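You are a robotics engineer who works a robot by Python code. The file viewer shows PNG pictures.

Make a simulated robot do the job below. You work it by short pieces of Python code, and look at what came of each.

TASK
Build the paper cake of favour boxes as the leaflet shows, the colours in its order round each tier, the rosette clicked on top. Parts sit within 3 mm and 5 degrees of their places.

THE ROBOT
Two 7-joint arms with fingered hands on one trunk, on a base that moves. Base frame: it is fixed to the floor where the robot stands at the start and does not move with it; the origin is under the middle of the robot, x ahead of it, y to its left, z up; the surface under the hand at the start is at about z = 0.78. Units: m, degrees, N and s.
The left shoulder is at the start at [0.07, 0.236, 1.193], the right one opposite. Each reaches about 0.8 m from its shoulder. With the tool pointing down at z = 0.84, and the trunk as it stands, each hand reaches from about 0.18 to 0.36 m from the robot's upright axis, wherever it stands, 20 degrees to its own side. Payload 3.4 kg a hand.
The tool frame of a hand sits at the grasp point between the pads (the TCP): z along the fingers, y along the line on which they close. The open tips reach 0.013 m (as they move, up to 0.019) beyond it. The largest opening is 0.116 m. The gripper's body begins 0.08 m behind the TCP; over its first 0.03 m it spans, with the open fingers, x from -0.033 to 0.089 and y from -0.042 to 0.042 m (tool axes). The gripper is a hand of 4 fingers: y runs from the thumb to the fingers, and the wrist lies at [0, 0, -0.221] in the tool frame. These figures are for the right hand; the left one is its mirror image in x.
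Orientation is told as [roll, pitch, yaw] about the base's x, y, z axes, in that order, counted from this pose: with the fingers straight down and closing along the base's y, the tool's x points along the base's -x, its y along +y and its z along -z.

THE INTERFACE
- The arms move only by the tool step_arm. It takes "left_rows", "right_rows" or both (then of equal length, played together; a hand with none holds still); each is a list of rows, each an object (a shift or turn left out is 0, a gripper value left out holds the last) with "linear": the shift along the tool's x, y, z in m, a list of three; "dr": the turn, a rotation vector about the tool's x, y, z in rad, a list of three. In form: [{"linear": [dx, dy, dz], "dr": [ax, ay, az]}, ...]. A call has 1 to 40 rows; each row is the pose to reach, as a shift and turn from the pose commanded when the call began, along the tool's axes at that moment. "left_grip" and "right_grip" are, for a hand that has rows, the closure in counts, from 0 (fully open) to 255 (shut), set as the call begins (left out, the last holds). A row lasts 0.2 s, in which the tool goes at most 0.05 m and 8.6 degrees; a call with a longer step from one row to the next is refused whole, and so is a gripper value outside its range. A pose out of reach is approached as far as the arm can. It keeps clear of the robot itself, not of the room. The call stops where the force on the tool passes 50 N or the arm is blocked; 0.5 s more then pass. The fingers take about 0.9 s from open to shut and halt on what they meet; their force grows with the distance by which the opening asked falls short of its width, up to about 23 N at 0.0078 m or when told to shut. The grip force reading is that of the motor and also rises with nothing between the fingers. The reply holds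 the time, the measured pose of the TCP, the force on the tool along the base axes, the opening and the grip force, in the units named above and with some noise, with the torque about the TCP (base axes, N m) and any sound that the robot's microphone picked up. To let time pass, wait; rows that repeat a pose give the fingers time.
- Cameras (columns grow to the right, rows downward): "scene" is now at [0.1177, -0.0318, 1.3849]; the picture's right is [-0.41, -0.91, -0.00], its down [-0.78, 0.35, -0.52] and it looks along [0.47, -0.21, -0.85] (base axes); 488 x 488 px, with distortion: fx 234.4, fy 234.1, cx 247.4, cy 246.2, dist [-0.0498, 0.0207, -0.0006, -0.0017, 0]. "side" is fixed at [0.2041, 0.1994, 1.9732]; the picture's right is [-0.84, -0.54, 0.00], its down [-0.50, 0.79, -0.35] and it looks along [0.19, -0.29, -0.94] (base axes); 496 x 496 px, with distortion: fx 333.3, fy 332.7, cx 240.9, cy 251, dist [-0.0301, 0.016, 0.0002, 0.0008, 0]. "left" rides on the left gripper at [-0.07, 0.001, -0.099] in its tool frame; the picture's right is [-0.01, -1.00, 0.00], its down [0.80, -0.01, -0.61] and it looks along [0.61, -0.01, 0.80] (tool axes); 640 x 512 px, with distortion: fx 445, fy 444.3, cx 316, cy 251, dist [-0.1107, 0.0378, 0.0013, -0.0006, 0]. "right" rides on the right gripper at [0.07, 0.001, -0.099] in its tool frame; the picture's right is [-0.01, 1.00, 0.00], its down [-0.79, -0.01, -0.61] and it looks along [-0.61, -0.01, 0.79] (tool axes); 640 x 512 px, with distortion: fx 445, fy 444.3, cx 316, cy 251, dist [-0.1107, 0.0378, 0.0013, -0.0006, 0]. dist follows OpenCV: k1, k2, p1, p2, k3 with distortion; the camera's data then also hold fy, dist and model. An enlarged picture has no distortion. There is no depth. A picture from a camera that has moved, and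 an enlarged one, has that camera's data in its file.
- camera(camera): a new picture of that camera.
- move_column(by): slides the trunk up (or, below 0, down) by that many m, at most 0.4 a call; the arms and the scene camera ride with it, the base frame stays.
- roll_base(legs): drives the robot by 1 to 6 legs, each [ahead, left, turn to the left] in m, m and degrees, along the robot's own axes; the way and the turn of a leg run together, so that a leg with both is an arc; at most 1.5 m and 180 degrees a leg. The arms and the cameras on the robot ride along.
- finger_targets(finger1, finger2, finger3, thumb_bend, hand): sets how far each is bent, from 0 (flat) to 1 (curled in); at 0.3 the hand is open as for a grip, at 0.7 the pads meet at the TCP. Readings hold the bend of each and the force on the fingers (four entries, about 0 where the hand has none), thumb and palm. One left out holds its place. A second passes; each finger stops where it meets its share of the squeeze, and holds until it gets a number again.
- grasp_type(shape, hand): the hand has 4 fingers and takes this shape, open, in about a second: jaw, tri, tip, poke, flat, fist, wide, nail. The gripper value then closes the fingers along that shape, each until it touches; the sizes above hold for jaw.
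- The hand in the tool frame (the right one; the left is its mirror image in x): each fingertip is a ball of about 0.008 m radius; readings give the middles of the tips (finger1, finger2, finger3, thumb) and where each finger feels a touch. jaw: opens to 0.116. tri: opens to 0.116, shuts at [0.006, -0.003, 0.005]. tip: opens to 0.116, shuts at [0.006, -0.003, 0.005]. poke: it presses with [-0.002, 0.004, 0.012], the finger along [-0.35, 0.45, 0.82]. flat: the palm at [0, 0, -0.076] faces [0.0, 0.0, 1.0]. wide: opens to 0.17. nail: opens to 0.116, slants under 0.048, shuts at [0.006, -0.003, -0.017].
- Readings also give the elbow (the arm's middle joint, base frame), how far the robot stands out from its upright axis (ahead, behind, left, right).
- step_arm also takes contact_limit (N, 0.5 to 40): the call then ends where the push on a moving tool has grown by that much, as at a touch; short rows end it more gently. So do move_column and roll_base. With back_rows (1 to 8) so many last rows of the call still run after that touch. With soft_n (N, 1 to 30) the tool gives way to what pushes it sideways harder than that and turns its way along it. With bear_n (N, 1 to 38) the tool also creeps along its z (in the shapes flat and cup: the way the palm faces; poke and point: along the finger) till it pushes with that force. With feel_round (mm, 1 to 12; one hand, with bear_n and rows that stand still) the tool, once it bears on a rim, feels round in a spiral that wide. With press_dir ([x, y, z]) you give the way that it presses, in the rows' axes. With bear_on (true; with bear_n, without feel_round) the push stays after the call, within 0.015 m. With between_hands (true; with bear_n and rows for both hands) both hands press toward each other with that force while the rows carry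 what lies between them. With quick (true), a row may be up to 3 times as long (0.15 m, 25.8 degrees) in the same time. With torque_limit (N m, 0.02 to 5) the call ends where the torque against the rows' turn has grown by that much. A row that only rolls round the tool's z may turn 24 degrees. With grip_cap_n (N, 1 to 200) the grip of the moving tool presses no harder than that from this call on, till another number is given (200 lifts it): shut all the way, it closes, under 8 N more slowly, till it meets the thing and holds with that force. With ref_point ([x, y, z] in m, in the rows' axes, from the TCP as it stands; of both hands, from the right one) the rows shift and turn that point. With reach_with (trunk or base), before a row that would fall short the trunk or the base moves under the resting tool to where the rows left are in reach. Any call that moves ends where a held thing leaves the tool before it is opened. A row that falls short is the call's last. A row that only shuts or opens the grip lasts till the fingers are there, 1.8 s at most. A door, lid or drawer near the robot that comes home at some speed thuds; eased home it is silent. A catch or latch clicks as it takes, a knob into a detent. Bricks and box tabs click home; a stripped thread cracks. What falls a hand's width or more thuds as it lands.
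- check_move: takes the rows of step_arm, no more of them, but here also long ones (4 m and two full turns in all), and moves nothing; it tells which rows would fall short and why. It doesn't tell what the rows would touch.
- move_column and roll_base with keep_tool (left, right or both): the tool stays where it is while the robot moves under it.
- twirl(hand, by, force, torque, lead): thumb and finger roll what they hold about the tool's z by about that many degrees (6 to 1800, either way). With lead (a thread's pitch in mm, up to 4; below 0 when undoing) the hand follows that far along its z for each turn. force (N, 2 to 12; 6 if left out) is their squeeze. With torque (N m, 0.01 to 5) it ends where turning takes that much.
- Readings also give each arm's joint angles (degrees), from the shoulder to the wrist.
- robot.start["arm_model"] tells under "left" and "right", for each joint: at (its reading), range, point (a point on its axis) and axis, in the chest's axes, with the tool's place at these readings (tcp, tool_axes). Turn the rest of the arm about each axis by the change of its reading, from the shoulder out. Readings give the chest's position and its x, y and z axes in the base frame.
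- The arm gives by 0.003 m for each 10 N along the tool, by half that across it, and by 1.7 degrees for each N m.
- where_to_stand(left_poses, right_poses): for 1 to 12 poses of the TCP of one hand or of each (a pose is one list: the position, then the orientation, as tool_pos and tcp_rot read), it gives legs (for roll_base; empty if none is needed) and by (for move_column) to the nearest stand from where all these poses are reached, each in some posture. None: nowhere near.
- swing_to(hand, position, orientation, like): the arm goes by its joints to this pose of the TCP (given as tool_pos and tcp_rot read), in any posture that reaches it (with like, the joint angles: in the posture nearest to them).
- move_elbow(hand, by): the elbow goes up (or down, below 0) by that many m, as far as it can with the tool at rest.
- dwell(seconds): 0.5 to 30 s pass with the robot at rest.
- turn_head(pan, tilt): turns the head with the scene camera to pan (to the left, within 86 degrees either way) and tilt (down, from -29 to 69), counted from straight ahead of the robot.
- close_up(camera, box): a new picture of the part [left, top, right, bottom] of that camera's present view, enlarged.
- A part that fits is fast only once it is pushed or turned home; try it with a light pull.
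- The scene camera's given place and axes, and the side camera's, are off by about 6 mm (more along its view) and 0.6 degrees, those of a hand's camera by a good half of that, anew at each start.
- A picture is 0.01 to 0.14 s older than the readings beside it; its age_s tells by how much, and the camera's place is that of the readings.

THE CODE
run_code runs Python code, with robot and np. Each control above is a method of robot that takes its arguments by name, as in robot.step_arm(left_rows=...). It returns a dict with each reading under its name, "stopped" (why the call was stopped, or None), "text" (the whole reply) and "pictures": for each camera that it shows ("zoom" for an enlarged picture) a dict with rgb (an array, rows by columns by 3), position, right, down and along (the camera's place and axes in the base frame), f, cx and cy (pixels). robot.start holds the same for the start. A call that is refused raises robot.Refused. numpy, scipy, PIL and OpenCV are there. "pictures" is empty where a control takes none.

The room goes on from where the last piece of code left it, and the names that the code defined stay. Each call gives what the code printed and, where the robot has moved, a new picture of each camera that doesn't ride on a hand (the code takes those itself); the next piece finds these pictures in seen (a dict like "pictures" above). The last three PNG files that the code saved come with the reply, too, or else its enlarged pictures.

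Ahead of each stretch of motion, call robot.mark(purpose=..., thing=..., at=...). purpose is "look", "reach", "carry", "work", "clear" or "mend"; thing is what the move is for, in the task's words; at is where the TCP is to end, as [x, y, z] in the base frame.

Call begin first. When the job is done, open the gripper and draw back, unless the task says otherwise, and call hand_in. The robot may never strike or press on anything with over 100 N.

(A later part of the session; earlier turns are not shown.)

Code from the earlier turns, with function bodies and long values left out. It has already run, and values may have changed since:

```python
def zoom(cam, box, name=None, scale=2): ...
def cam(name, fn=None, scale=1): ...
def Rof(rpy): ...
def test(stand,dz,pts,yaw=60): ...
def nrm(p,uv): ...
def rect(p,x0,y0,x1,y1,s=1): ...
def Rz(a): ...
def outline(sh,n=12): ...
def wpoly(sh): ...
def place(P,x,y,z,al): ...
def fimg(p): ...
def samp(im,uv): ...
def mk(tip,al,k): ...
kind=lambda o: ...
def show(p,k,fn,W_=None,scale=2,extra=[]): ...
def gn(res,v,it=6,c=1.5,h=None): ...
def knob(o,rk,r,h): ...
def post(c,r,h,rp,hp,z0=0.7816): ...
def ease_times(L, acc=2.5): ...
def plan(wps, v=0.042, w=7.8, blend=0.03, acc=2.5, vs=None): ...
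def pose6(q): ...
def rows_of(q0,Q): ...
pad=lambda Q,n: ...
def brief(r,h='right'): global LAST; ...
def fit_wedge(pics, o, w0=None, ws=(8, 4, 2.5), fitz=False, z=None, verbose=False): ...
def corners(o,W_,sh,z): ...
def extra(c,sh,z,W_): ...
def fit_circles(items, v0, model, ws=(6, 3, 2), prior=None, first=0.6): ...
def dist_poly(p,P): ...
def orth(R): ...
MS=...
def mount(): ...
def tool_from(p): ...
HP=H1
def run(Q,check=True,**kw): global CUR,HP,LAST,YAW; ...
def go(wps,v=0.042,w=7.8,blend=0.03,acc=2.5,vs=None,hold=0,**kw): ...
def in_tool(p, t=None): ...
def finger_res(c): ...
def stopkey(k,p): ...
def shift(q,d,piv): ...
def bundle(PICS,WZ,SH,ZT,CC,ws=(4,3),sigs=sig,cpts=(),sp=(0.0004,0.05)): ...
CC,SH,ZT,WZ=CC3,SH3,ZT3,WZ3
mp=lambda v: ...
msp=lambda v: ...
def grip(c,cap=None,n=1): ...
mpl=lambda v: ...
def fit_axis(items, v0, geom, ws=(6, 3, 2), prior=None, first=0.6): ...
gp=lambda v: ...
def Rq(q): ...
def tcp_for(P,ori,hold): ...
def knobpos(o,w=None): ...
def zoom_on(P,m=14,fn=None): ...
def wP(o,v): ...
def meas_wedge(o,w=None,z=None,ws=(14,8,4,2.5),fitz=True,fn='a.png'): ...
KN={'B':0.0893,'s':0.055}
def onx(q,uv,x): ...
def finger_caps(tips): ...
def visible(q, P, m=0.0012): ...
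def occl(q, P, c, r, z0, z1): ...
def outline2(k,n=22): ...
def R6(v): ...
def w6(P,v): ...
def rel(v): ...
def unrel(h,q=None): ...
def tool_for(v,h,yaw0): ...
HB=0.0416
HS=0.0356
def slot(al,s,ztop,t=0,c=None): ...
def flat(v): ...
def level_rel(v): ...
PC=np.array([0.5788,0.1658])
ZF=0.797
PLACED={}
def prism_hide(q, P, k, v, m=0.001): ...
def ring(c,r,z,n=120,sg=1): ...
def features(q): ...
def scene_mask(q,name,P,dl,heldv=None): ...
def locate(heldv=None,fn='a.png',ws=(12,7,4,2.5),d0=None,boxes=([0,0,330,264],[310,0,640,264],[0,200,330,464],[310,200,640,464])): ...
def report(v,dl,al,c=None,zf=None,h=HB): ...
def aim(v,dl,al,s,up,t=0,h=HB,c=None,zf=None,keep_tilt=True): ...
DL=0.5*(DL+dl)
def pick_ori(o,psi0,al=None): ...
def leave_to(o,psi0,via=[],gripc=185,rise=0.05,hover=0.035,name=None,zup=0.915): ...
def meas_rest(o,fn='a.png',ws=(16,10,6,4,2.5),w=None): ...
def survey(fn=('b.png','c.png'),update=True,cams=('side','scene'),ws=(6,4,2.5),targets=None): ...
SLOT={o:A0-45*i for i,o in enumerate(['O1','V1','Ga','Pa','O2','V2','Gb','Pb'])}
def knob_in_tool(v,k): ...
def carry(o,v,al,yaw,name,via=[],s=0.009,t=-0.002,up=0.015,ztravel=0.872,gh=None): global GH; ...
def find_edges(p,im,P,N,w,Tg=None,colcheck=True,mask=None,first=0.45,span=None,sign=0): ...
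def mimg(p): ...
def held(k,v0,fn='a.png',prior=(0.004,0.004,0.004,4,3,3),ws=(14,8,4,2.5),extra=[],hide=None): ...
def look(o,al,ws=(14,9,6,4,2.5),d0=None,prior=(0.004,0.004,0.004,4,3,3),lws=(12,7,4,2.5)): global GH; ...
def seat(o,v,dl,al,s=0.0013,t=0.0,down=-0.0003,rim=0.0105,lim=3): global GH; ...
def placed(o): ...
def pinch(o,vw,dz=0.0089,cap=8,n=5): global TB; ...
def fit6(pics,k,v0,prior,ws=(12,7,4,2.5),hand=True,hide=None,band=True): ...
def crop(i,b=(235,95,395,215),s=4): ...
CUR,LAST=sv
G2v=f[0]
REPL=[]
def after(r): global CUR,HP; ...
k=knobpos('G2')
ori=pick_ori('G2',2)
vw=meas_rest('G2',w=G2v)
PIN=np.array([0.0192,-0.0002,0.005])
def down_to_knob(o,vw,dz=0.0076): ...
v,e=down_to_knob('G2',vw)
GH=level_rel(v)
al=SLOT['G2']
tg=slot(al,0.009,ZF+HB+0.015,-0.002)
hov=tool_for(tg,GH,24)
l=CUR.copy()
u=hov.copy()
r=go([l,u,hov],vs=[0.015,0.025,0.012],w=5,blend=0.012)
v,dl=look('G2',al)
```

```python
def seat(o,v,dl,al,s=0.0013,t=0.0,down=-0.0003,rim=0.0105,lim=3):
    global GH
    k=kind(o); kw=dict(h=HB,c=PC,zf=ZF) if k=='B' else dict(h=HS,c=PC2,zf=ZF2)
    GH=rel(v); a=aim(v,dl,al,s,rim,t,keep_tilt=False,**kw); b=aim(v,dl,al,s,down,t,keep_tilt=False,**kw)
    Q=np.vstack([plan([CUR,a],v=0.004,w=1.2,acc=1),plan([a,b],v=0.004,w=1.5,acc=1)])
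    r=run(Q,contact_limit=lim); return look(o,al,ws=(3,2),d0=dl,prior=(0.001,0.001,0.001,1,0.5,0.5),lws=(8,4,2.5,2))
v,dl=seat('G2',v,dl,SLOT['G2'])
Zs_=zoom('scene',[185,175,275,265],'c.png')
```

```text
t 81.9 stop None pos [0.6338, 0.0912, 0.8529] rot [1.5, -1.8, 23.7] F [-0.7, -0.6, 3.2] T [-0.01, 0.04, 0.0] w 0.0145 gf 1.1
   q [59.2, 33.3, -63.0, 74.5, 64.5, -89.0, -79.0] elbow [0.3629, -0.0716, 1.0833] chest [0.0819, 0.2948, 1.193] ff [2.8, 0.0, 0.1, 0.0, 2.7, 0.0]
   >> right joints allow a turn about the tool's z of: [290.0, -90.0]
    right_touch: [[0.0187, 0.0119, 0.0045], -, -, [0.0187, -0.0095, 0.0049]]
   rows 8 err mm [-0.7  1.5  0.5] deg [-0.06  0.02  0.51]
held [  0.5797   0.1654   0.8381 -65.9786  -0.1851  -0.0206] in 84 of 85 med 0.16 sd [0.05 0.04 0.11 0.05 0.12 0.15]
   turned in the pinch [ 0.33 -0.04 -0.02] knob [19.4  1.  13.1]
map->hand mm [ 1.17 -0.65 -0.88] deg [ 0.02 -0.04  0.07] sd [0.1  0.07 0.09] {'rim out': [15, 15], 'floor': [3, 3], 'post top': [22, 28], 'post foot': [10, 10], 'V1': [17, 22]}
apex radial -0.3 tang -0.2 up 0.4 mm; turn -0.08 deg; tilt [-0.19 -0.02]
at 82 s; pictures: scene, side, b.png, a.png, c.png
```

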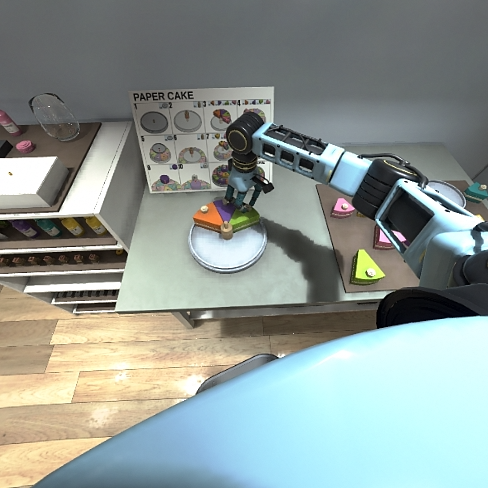

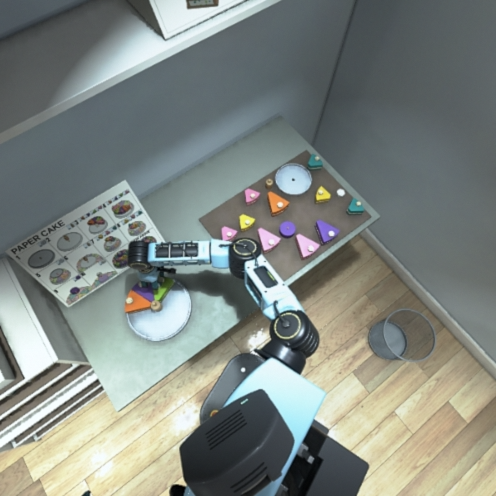

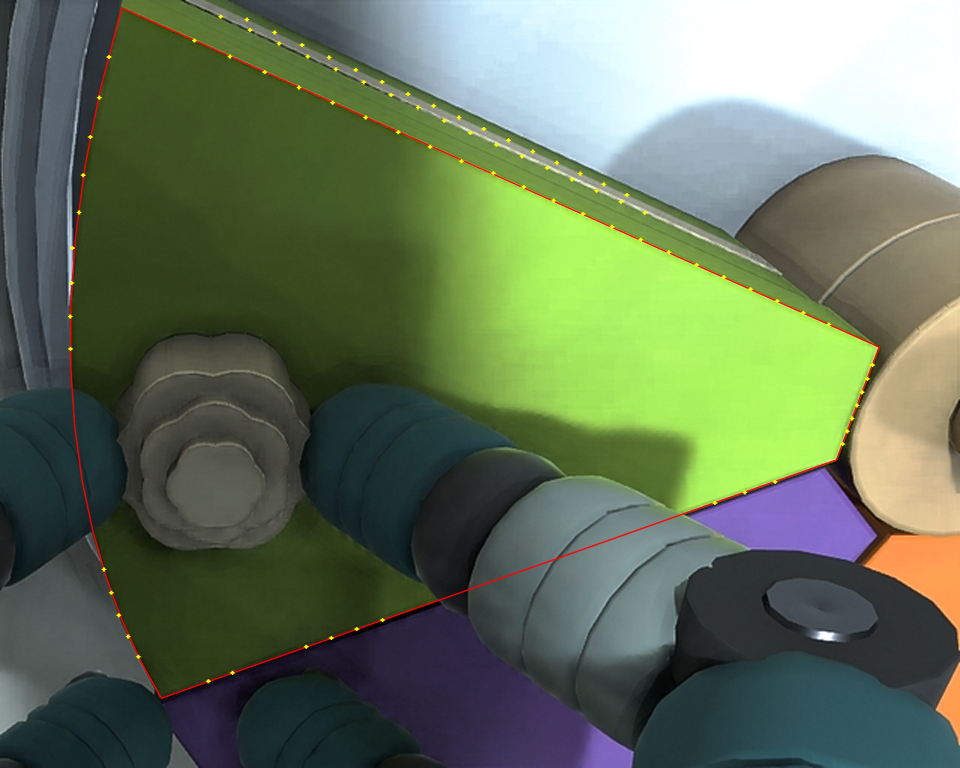

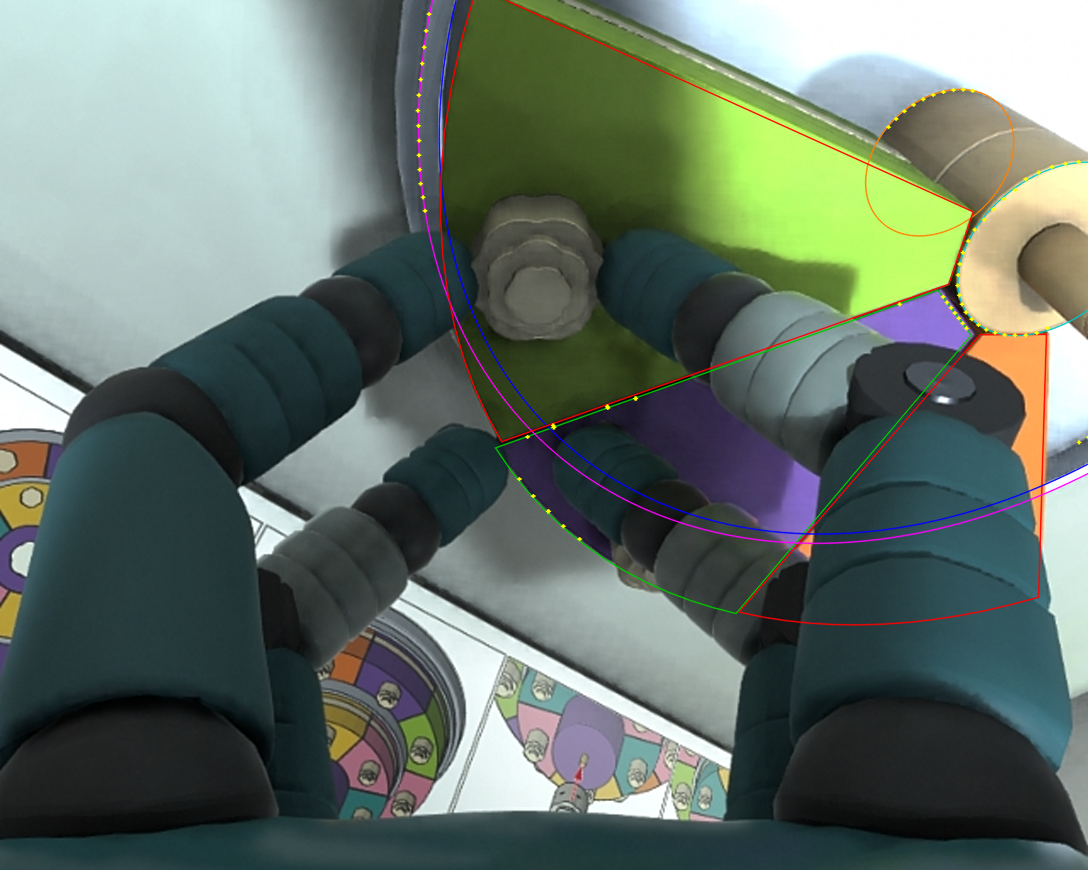

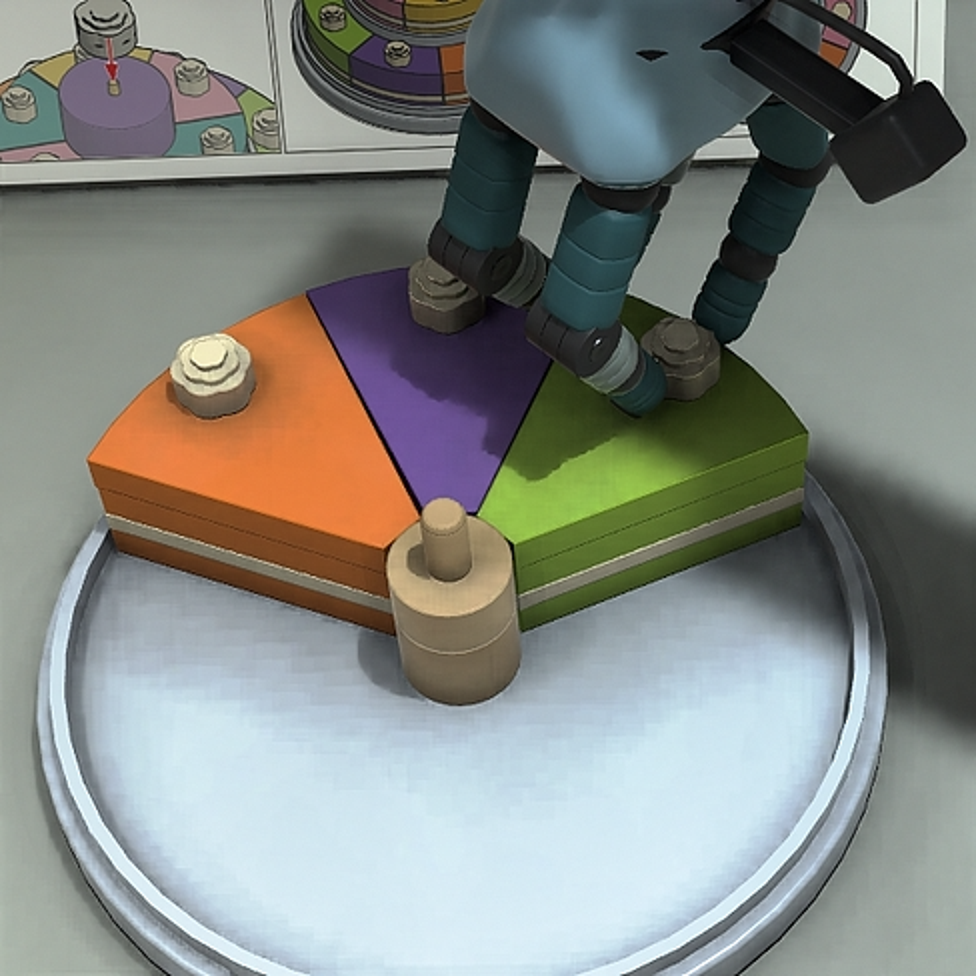

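```python
print([l for l in REPL[-1].split('\n') if l.startswith('right_bend') or l.startswith('right_fingert')],[l for l in REPL[-2].split('\n') if l.startswith('right_bend') or l.startswith('right_fingert')])
placed('G2'); PLACED['G2']=slot(SLOT['G2'],0.0,ZF+HB)
r=leave_to('P2',-111,name='pink wedge box')
vw=meas_rest('P2'); _=survey()
```

```text
['right_bend: [0.63, 0.68, 0.67, 0.65]', 'right_fingertips: [[0.0179, 0.0178, 0.0049], [-0.0189, 0.0114, 0.0042], [-0.0193, -0.013, 0.0045], [0.0192, -0.0161, 0.005]]'] ['right_bend: [0.64, 0.71, 0.7, 0.64]', 'right_fingertips: [[0.0192, 0.017, 0.0043], [-0.0189, 0.0074, 0.0027], [-0.0195, -0.0095, 0.0022], [0.0193, -0.0153, 0.0033]]']
t 88.4 stop None pos [0.2208, -0.3238, 0.867] rot [0.3, -1.6, -111.3] F [0.5, -0.2, 0.9] T [0.04, -0.02, 0.01] w 0.0311 gf 0.0
   q [40.4, 126.7, -92.7, 105.1, 111.5, -42.0, -10.2] elbow [0.0547, -0.1785, 1.3004] chest [0.0804, 0.2935, 1.1971] ff [0.0, 0.0, 0.0, 0.0, 0.0, 0.1]
   >> right joints allow a turn about the tool's z of: [210.0, -160.0]
   rows 25 err mm [-0.4 -1.4 -5.1] deg [-0.12  0.19  0.45]
held [  0.3106  -0.3357   0.831  158.8677  -0.0008  -0.0124] in 61 of 61 med 0.07 sd [0.03 0.06 0.09 0.05 0.09 0.08]
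   from map mm [0.1 0.1 0.9] deg -0.02
side plate shift mm [-0.11  0.17] in 165 of 166
   O1 radial 1.0 tang 0.8 (knob 0.1) turn -0.49 in 106 of 106
   V1 radial 1.7 tang 0.1 (knob 0.2) turn 0.09 in 61 of 68
   G2 radial -0.1 tang 0.0 (knob -0.2) turn -0.13 in 107 of 107
scene plate shift mm [0.3  0.45] in 174 of 184
   O1 radial 1.1 tang 0.8 (knob 0.0) turn -0.51 in 102 of 102
   V1 radial 1.8 tang 0.1 (knob 0.2) turn 0.07 in 54 of 59
   G2 radial 0.1 tang 0.2 (knob -0.2) turn -0.27 in 103 of 103
at 88 s; pictures: scene, side, a.png, b.png, c.png
```

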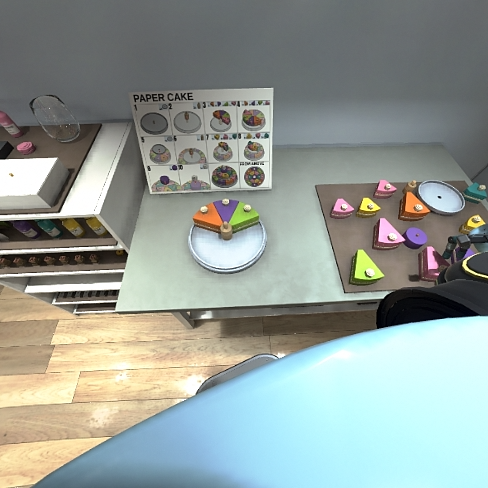

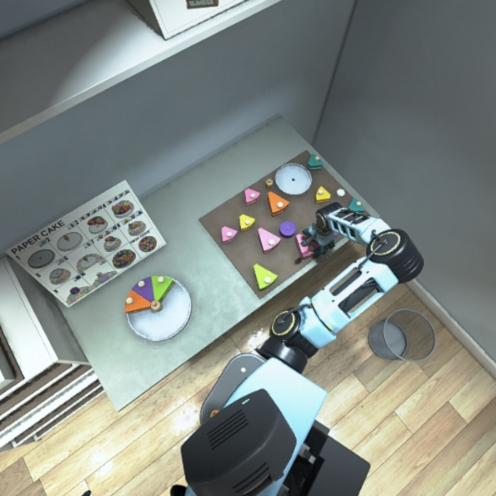

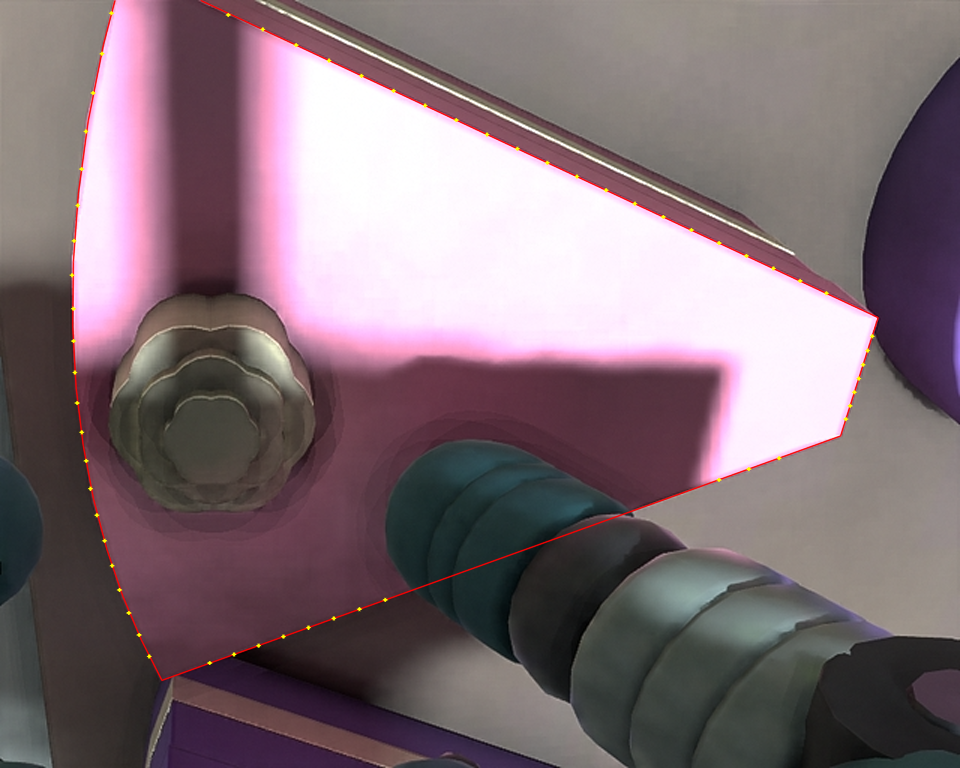

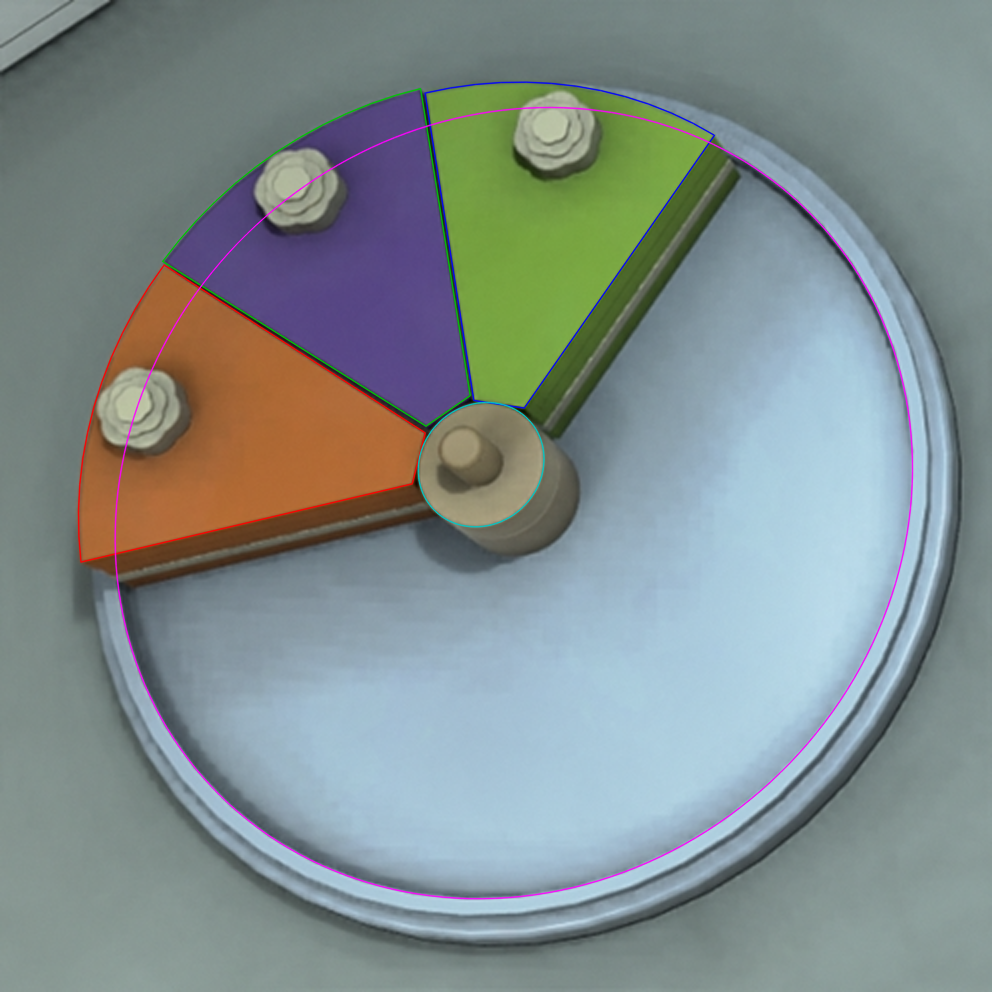

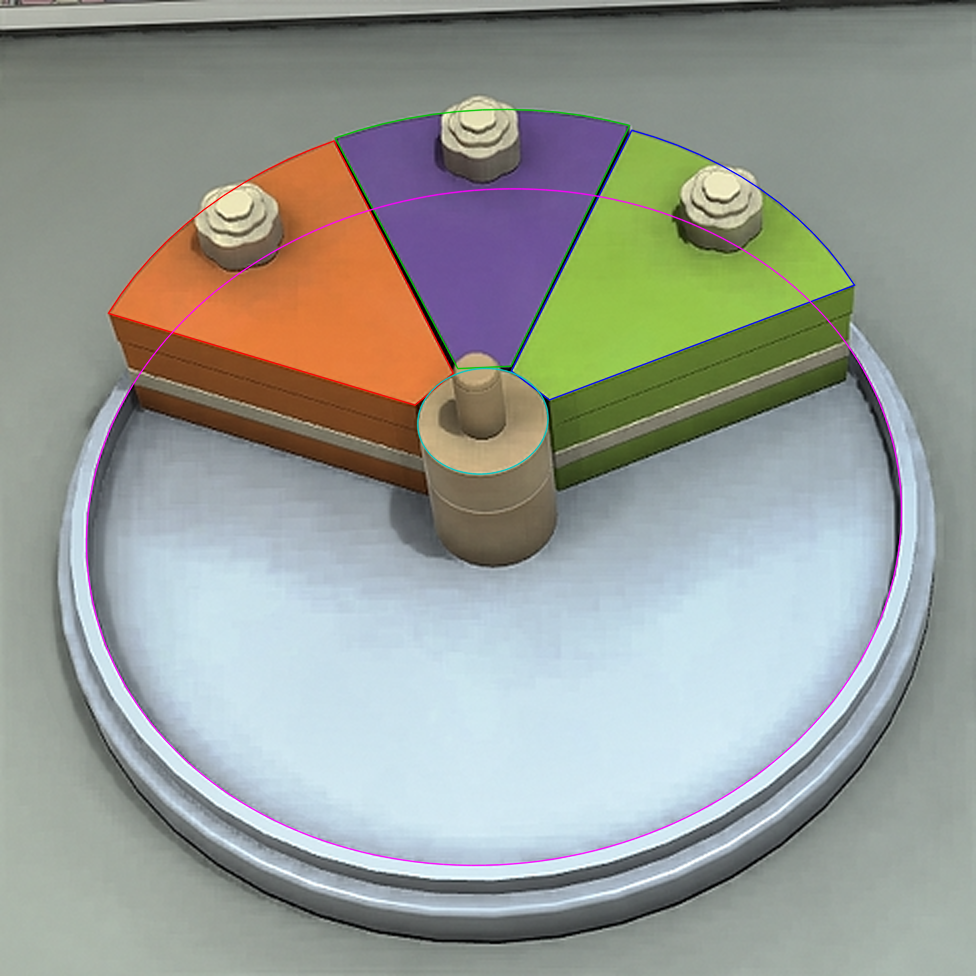

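```python
def down_to_knob(o,vw,dz=0.0079,cap=7):
    k=kind(o); kn=w6(np.array([[KN[k],0,0]]),vw)[0]; ori=pick_ori(o,CUR[3],vw[3])
    tg=tcp_for(kn+[0,0,dz],ori,PIN); t1=tg.copy(); t1[2]+=0.012
    go([t1,tg],v=0.009,blend=0.01,acc=1.5,grip_cap_n=cap)
    v=held(k,vw,'a.png',prior=(0.003,0.003,0.002,2,0.1,0.1),ws=(8,5,2.5)); kn=w6(np.array([[KN[k],0,0]]),v)[0]
    e=Rz(CUR[3]).T@(CUR[:3]+Rq(CUR)@PIN-kn); print('   tips from knob foot mm (across, along, up)',np.round(e*1000,1)); return v,e
v,e=down_to_knob('P2',vw)
if abs(e[0])<0.0012 and e[2]<0.0088:
    r=robot.finger_targets(finger1=0.70,thumb_bend=0.70,hand='right'); after(r); print(r['right_bend'],r['right_fingertips'])
    v=held('B',v,'a.png',ws=(8,5,2.5)); print('   knob in tool',np.round(knob_in_tool(v,'B')*1000,1))
    Zk=zoom('right',[245,100,385,212],'b.png')
```

```text
t 89.8 stop None pos [0.2224, -0.3202, 0.8433] rot [0.3, -2.1, -110.7] F [0.2, -1.2, 0.9] T [0.0, -0.03, -0.02] w 0.0311 gf 0.2
   q [39.5, 123.6, -94.4, 104.1, 109.6, -38.9, -8.4] elbow [0.067, -0.1842, 1.2931] chest [0.0804, 0.2936, 1.1971] ff [0.3, 0.0, 0.0, 0.1, 0.1, 0.0]
   >> right joints allow a turn about the tool's z of: [210.0, -160.0]
   rows 4 err mm [ 2.4  0.5 -0.9] deg [0.39 0.14 0.04]
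held [  0.3122  -0.3356   0.8299 158.8378   0.1633  -0.0086] in 80 of 91 med 0.31 sd [0.03 0.06 0.09 0.05 0.08 0.08]
   tips from knob foot mm (across, along, up) [-0.6  0.6  8.2]
t 91.2 stop None pos [0.2222, -0.3198, 0.8462] rot [0.5, -2.0, -110.7] F [-1.0, 0.5, 3.0] T [0.04, -0.13, 0.02] w 0.0246 gf 3.4
   q [39.7, 123.8, -94.5, 104.2, 109.8, -38.8, -8.7] elbow [0.0636, -0.1835, 1.2933] chest [0.0797, 0.2948, 1.1973] ff [4.1, 0.0, 0.1, 0.0, 2.3, 0.0]
    right_touch: [[0.0225, 0.0255, 0.0147], -, -, [0.0179, -0.0086, 0.0061]]
[0.59, 0.59, 0.59, 0.67] [[0.0192, 0.0236, 0.0065], [-0.0194, 0.023, 0.0054], [-0.0188, -0.0236, 0.0049], [0.0198, -0.0161, 0.0066]]
held [  0.3133  -0.3346   0.8314 159.5887   0.2481   0.1163] in 94 of 94 med 0.21 sd [0.03 0.06 0.13 0.05 0.13 0.16]
   knob in tool [18.8  1.1 14.8]
at 91 s; pictures: scene, side, a.png, b.png
```

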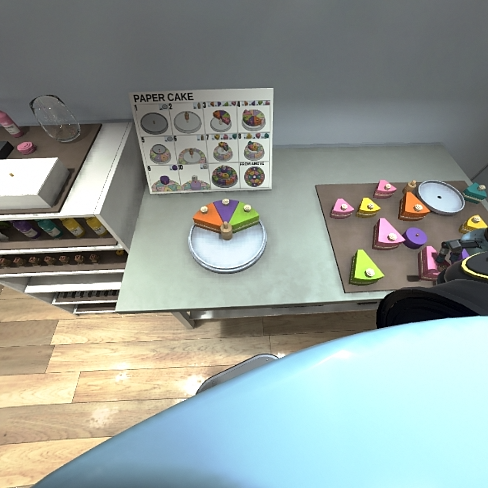

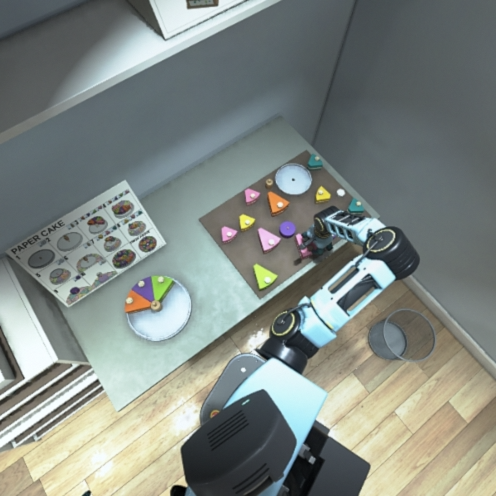

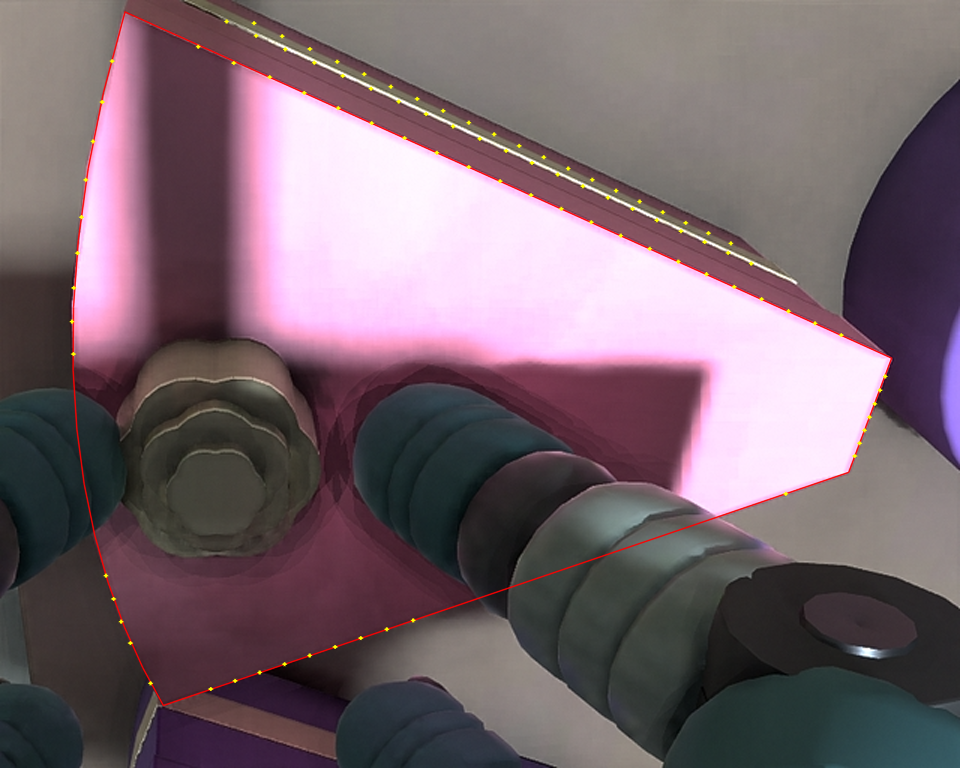

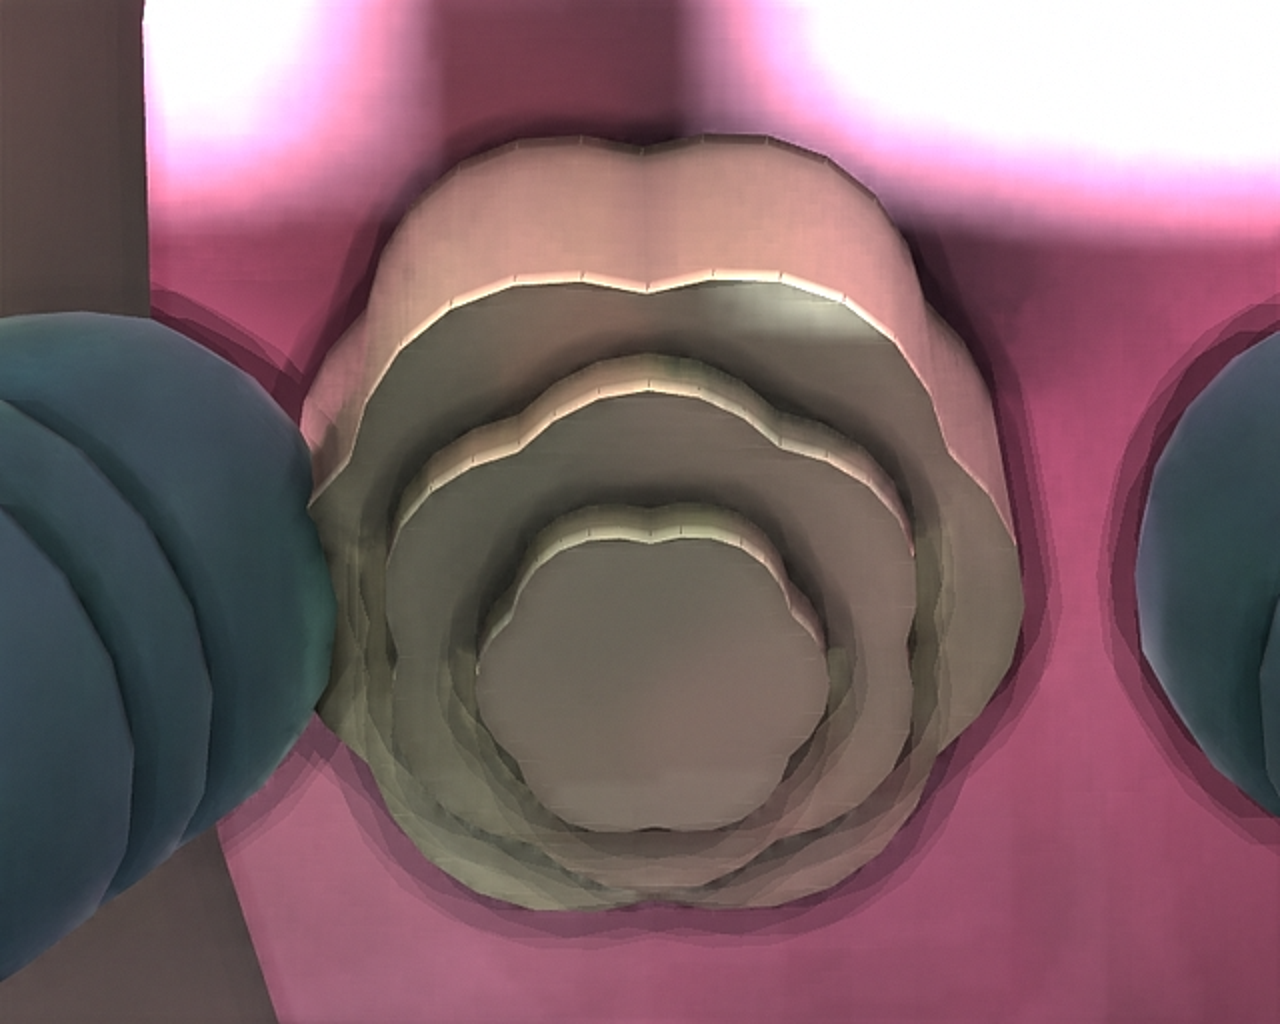

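```python
t1=CUR.copy(); t1[2]+=0.001
r=run(np.array([t1]),check=False,grip_cap_n=14)
r=robot.finger_targets(finger1=0.70,thumb_bend=0.70,hand='right'); after(r); print(r['right_bend'],r['right_fingertips'])
v=held('B',v,'a.png',ws=(8,5,2.5)); print('   knob in tool',np.round(knob_in_tool(v,'B')*1000,1))
Zk=zoom('right',[245,100,385,212],'b.png')
```

```text
t 91.5 stop None pos [0.2224, -0.3199, 0.8462] rot [0.5, -2.0, -110.7] F [-0.4, -0.2, 2.6] T [0.04, -0.13, 0.01] w 0.0246 gf 3.0
   q [39.7, 123.8, -94.5, 104.2, 109.8, -38.8, -8.7] elbow [0.0675, -0.1846, 1.2949] chest [0.0798, 0.2947, 1.1973] ff [4.2, 0.0, 0.1, 0.0, 2.0, 0.0]
   >> right joints allow a turn about the tool's z of: [210.0, -160.0]
    right_touch: [[0.0226, 0.0263, 0.0151], -, -, [0.0177, -0.0089, 0.0062]]
   rows 1 err mm [ 0.3 -0.1 -1.1] deg [0.   0.01 0.  ]
t 92.5 stop None pos [0.2215, -0.3205, 0.8461] rot [0.6, -2.0, -110.7] F [-1.1, 1.1, 4.3] T [0.01, -0.18, 0.02] w 0.0169 gf 7.5
   q [39.8, 124.0, -94.6, 104.3, 109.9, -38.8, -8.9] elbow [0.0629, -0.1836, 1.2973] chest [0.0797, 0.2949, 1.1973] ff [9.6, 0.0, 0.0, 0.1, 6.2, 0.0]
    right_touch: [[0.0194, 0.024, 0.012], -, -, [0.0183, -0.0004, 0.006]]
[0.56, 0.59, 0.59, 0.72] [[0.0186, 0.0273, 0.0074], [-0.0194, 0.023, 0.0054], [-0.0188, -0.0236, 0.0049], [0.0192, -0.0051, 0.0034]]
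held [  0.3137  -0.3317   0.8317 159.4472   0.5076  -0.5808] in 7 of 9 med 0.95 sd [1.79 1.48 3.81 0.38 2.96 2.65]
   knob in tool [22.7  1.1 12.7]
at 93 s; pictures: scene, side, a.png, b.png
```

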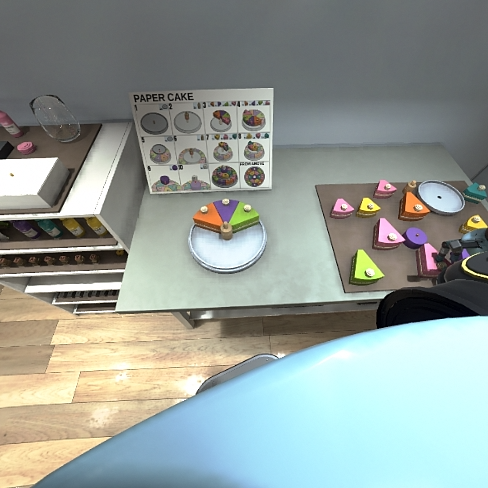

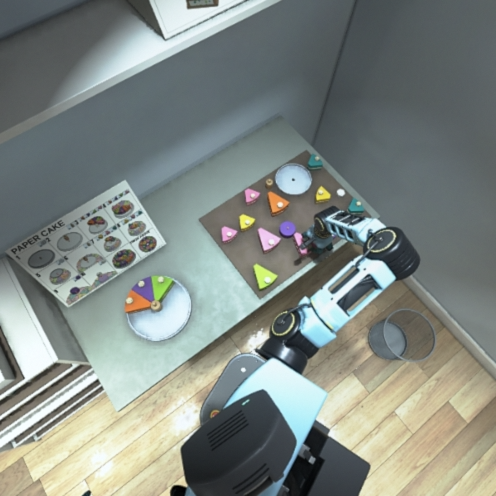

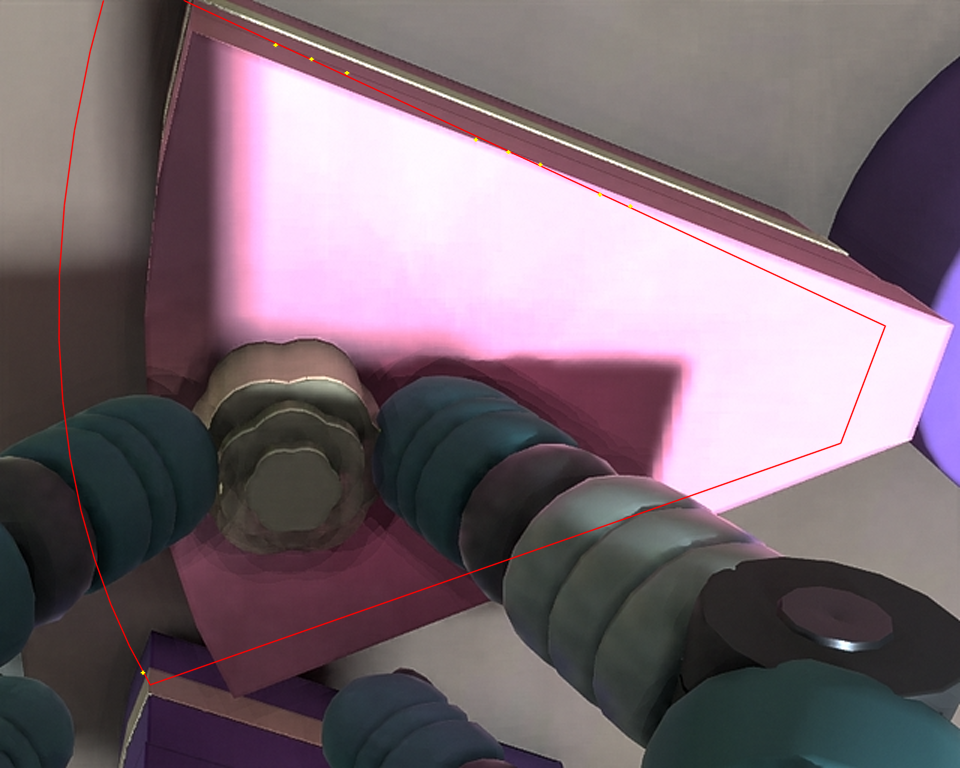

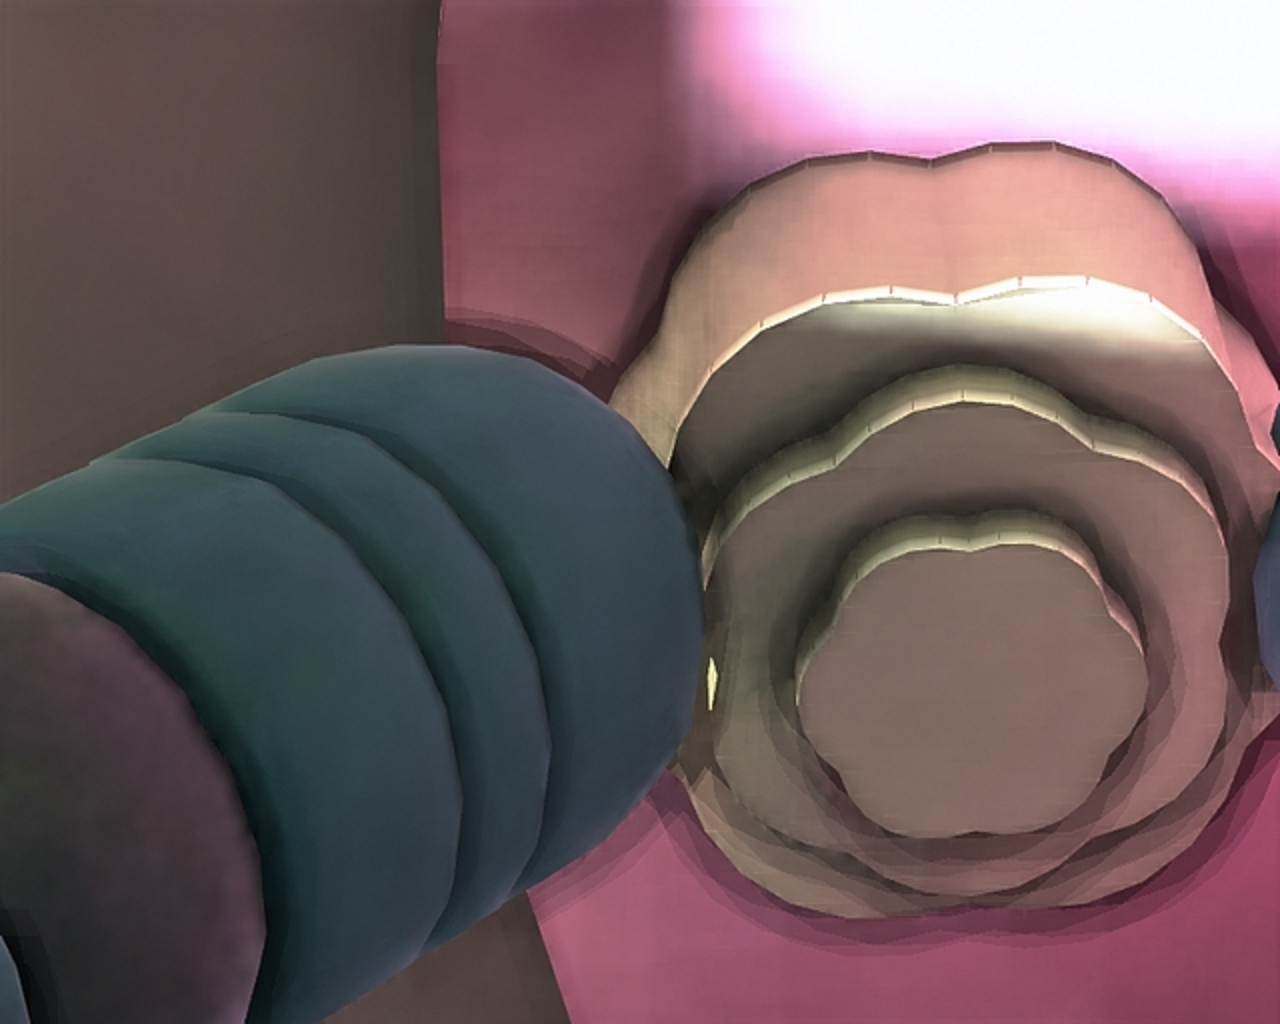

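```python
v0=v.copy(); v0=np.r_[WZ['P2'][:2],0.831,160,0,0]; v0[:3]+=CUR[:3]+Rq(CUR)@[0.0188,0.011,0.015]-w6(np.array([[KN['B'],0,0]]),v0)[0]
v=held('B',v0,'a.png',prior=(0.005,0.005,0.002,4,0.2,0.2),ws=(20,14,8,5,2.5)); print('   knob in tool',np.round(knob_in_tool(v,'B')*1000,1))
robot.mark(purpose='mend',thing='grip on the pink wedge box',at=tcp_for(w6(np.array([[KN['B'],0,0.0076]]),v)[0],pick_ori('P2',CUR[3],v[3]),PIN)[:3].tolist())
kn=w6(np.array([[KN['B'],0,0]]),v)[0]; ori=pick_ori('P2',CUR[3],v[3]); tg=tcp_for(kn+[0,0,0.0074],ori,PIN); mid=tg.copy(); mid[2]+=0.004
s0=CUR.copy(); s0[2]+=0.0005
r=run(np.vstack([s0,plan([s0,mid,tg],v=0.005,acc=1,blend=0.002)]),right_grip=170,grip_cap_n=8)
v=held('B',v,'a.png',prior=(0.003,0.003,0.002,2,0.1,0.1),ws=(12,8,5,2.5)); kn=w6(np.array([[KN['B'],0,0]]),v)[0]
e=Rz(CUR[3]).T@(CUR[:3]+Rq(CUR)@PIN-kn); print('   tips from knob foot mm (across, along, up)',np.round(e*1000,1),r['right_fingertips'])
Zt=zoom('side',[255,190,338,273],'b.png')
```

```text
held [  0.3222  -0.3347   0.8298 162.6633   0.4538   0.0183] in 65 of 78 med 0.17 sd [0.03 0.06 0.1  0.05 0.12 0.12]
   knob in tool [18.  10.3 15.8]
t 94.7 stop None pos [0.2318, -0.3254, 0.844] rot [-0.2, -1.9, -107.5] F [-0.3, -0.9, 4.9] T [0.03, -0.16, -0.01] w 0.0387 gf 0.1
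   q [40.1, 121.6, -93.2, 101.7, 109.9, -40.8, -11.5] elbow [0.0701, -0.1917, 1.2899] chest [0.0799, 0.2949, 1.1974] ff [4.5, 0.0, 0.0, 0.0, 0.0, 0.0]
   >> right joints allow a turn about the tool's z of: [210.0, -160.0]
    right_touch: [[0.023, 0.0294, 0.0126], -, -, -]
   rows 6 err mm [2.  1.  0.8] deg [-0.19 -0.21  0.21]
held [  0.3258  -0.3345   0.8303 162.6914   0.4763   0.0977] in 79 of 91 med 0.22 sd [0.03 0.06 0.09 0.05 0.08 0.08]
   tips from knob foot mm (across, along, up) [-0.3 -1.7  7.9] [[0.0193, 0.0267, 0.0049], [-0.0191, 0.0286, 0.0045], [-0.019, -0.0271, 0.0047], [0.019, -0.0277, 0.0051]]
at 95 s; pictures: scene, side, a.png, b.png
```

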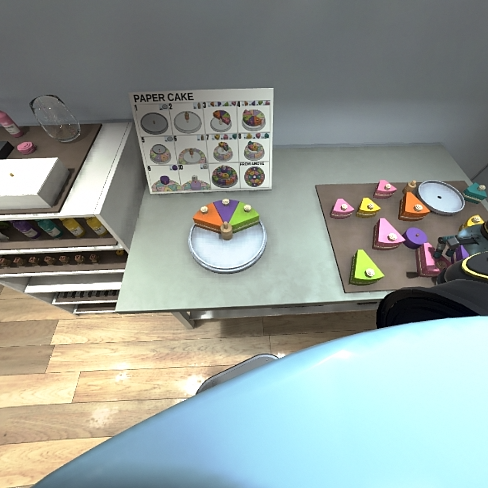

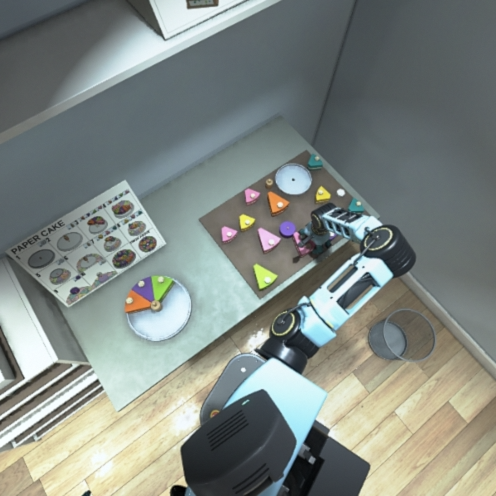

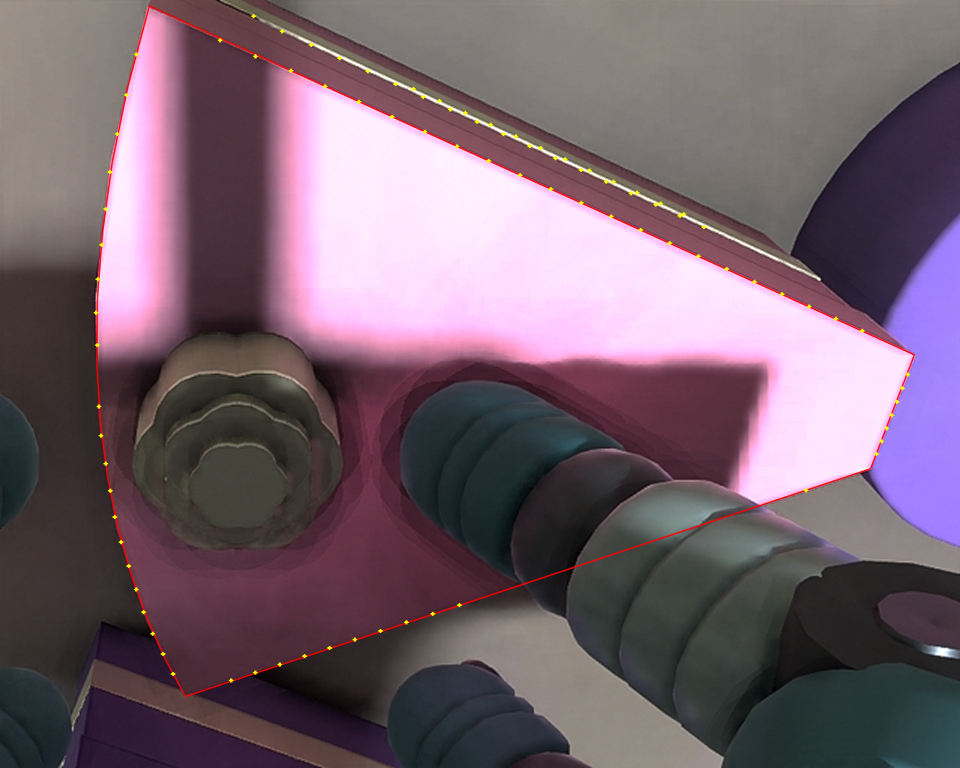

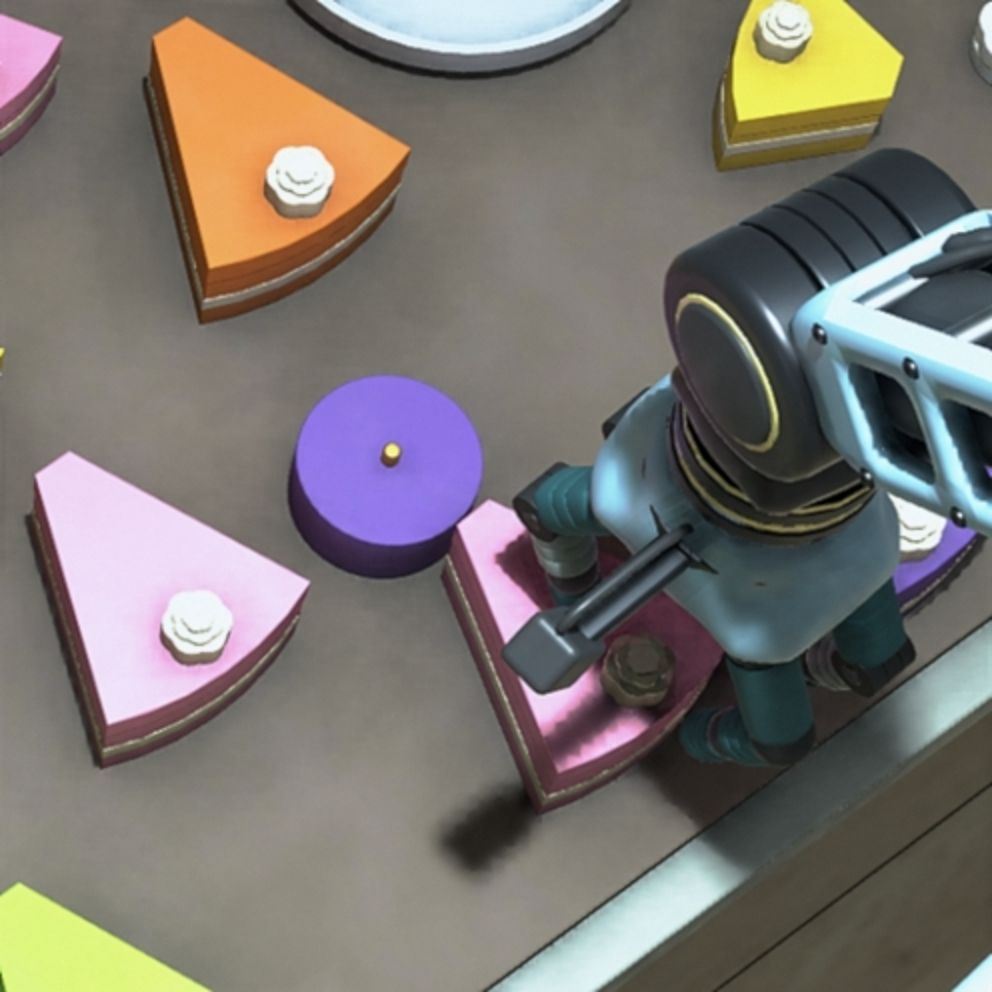

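```python
def near_force(r): return min(r['right_finger forces'][0],r['right_finger forces'][4])
r=grip(255,8,4)
if near_force(r)<5: r=grip(255,8,2)
v=held('B',v,'a.png',ws=(14,8,5,2.5)); print('   knob in tool',np.round(knob_in_tool(v,'B')*1000,1),r['right_bend'])
Zk=zoom('right',[245,100,385,212],'b.png')
```

```text
t 96.8 stop None pos [0.2334, -0.3259, 0.8446] rot [0.2, -1.7, -107.7] F [1.6, -0.1, 5.9] T [0.06, -0.18, -0.02] w 0.0099 gf 7.8
   q [40.3, 121.6, -93.3, 101.6, 110.2, -40.8, -11.7] elbow [0.0701, -0.1917, 1.2899] chest [0.0802, 0.2951, 1.1973] ff [8.0, 0.0, 0.0, 0.0, 3.6, 0.1]
   >> right joints allow a turn about the tool's z of: [210.0, -160.0]
    right_touch: [[0.0222, 0.0163, 0.0115], -, -, [0.0171, -0.0117, 0.005]]
   tips [[0.0193, 0.0151, 0.0054], [-0.0186, 0.0071, 0.0051], [-0.0192, -0.0054, 0.005], [0.0199, -0.0177, 0.005]]
t 97.3 stop None pos [0.2327, -0.3268, 0.8429] rot [-0.1, -1.8, -107.7] F [1.1, -0.6, 4.9] T [0.04, -0.17, -0.04] w 0.0104 gf 7.9
   q [40.2, 121.6, -93.2, 101.6, 110.0, -40.8, -11.6] elbow [0.0698, -0.1906, 1.2861] chest [0.0801, 0.295, 1.1973] ff [12.4, 0.1, 0.0, 0.0, 8.2, 0.0]
   >> right joints allow a turn about the tool's z of: [210.0, -160.0]
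    right_touch: [[0.0212, 0.0134, 0.008], -, -, [0.0187, -0.0119, 0.0031]]
   tips [[0.0188, 0.015, 0.0039], [-0.0188, 0.006, 0.0046], [-0.0188, -0.0052, 0.0049], [0.0186, -0.0164, 0.0041]]
held [  0.3244  -0.3327   0.8292 162.2531   0.2017  -4.3269] in 39 of 42 med 0.07 sd [0.04 0.07 0.15 0.07 0.62 0.36]
   knob in tool [21.9  0.1  8.2] [0.65, 0.71, 0.71, 0.63]
at 97 s; pictures: scene, side, a.png, b.png
```

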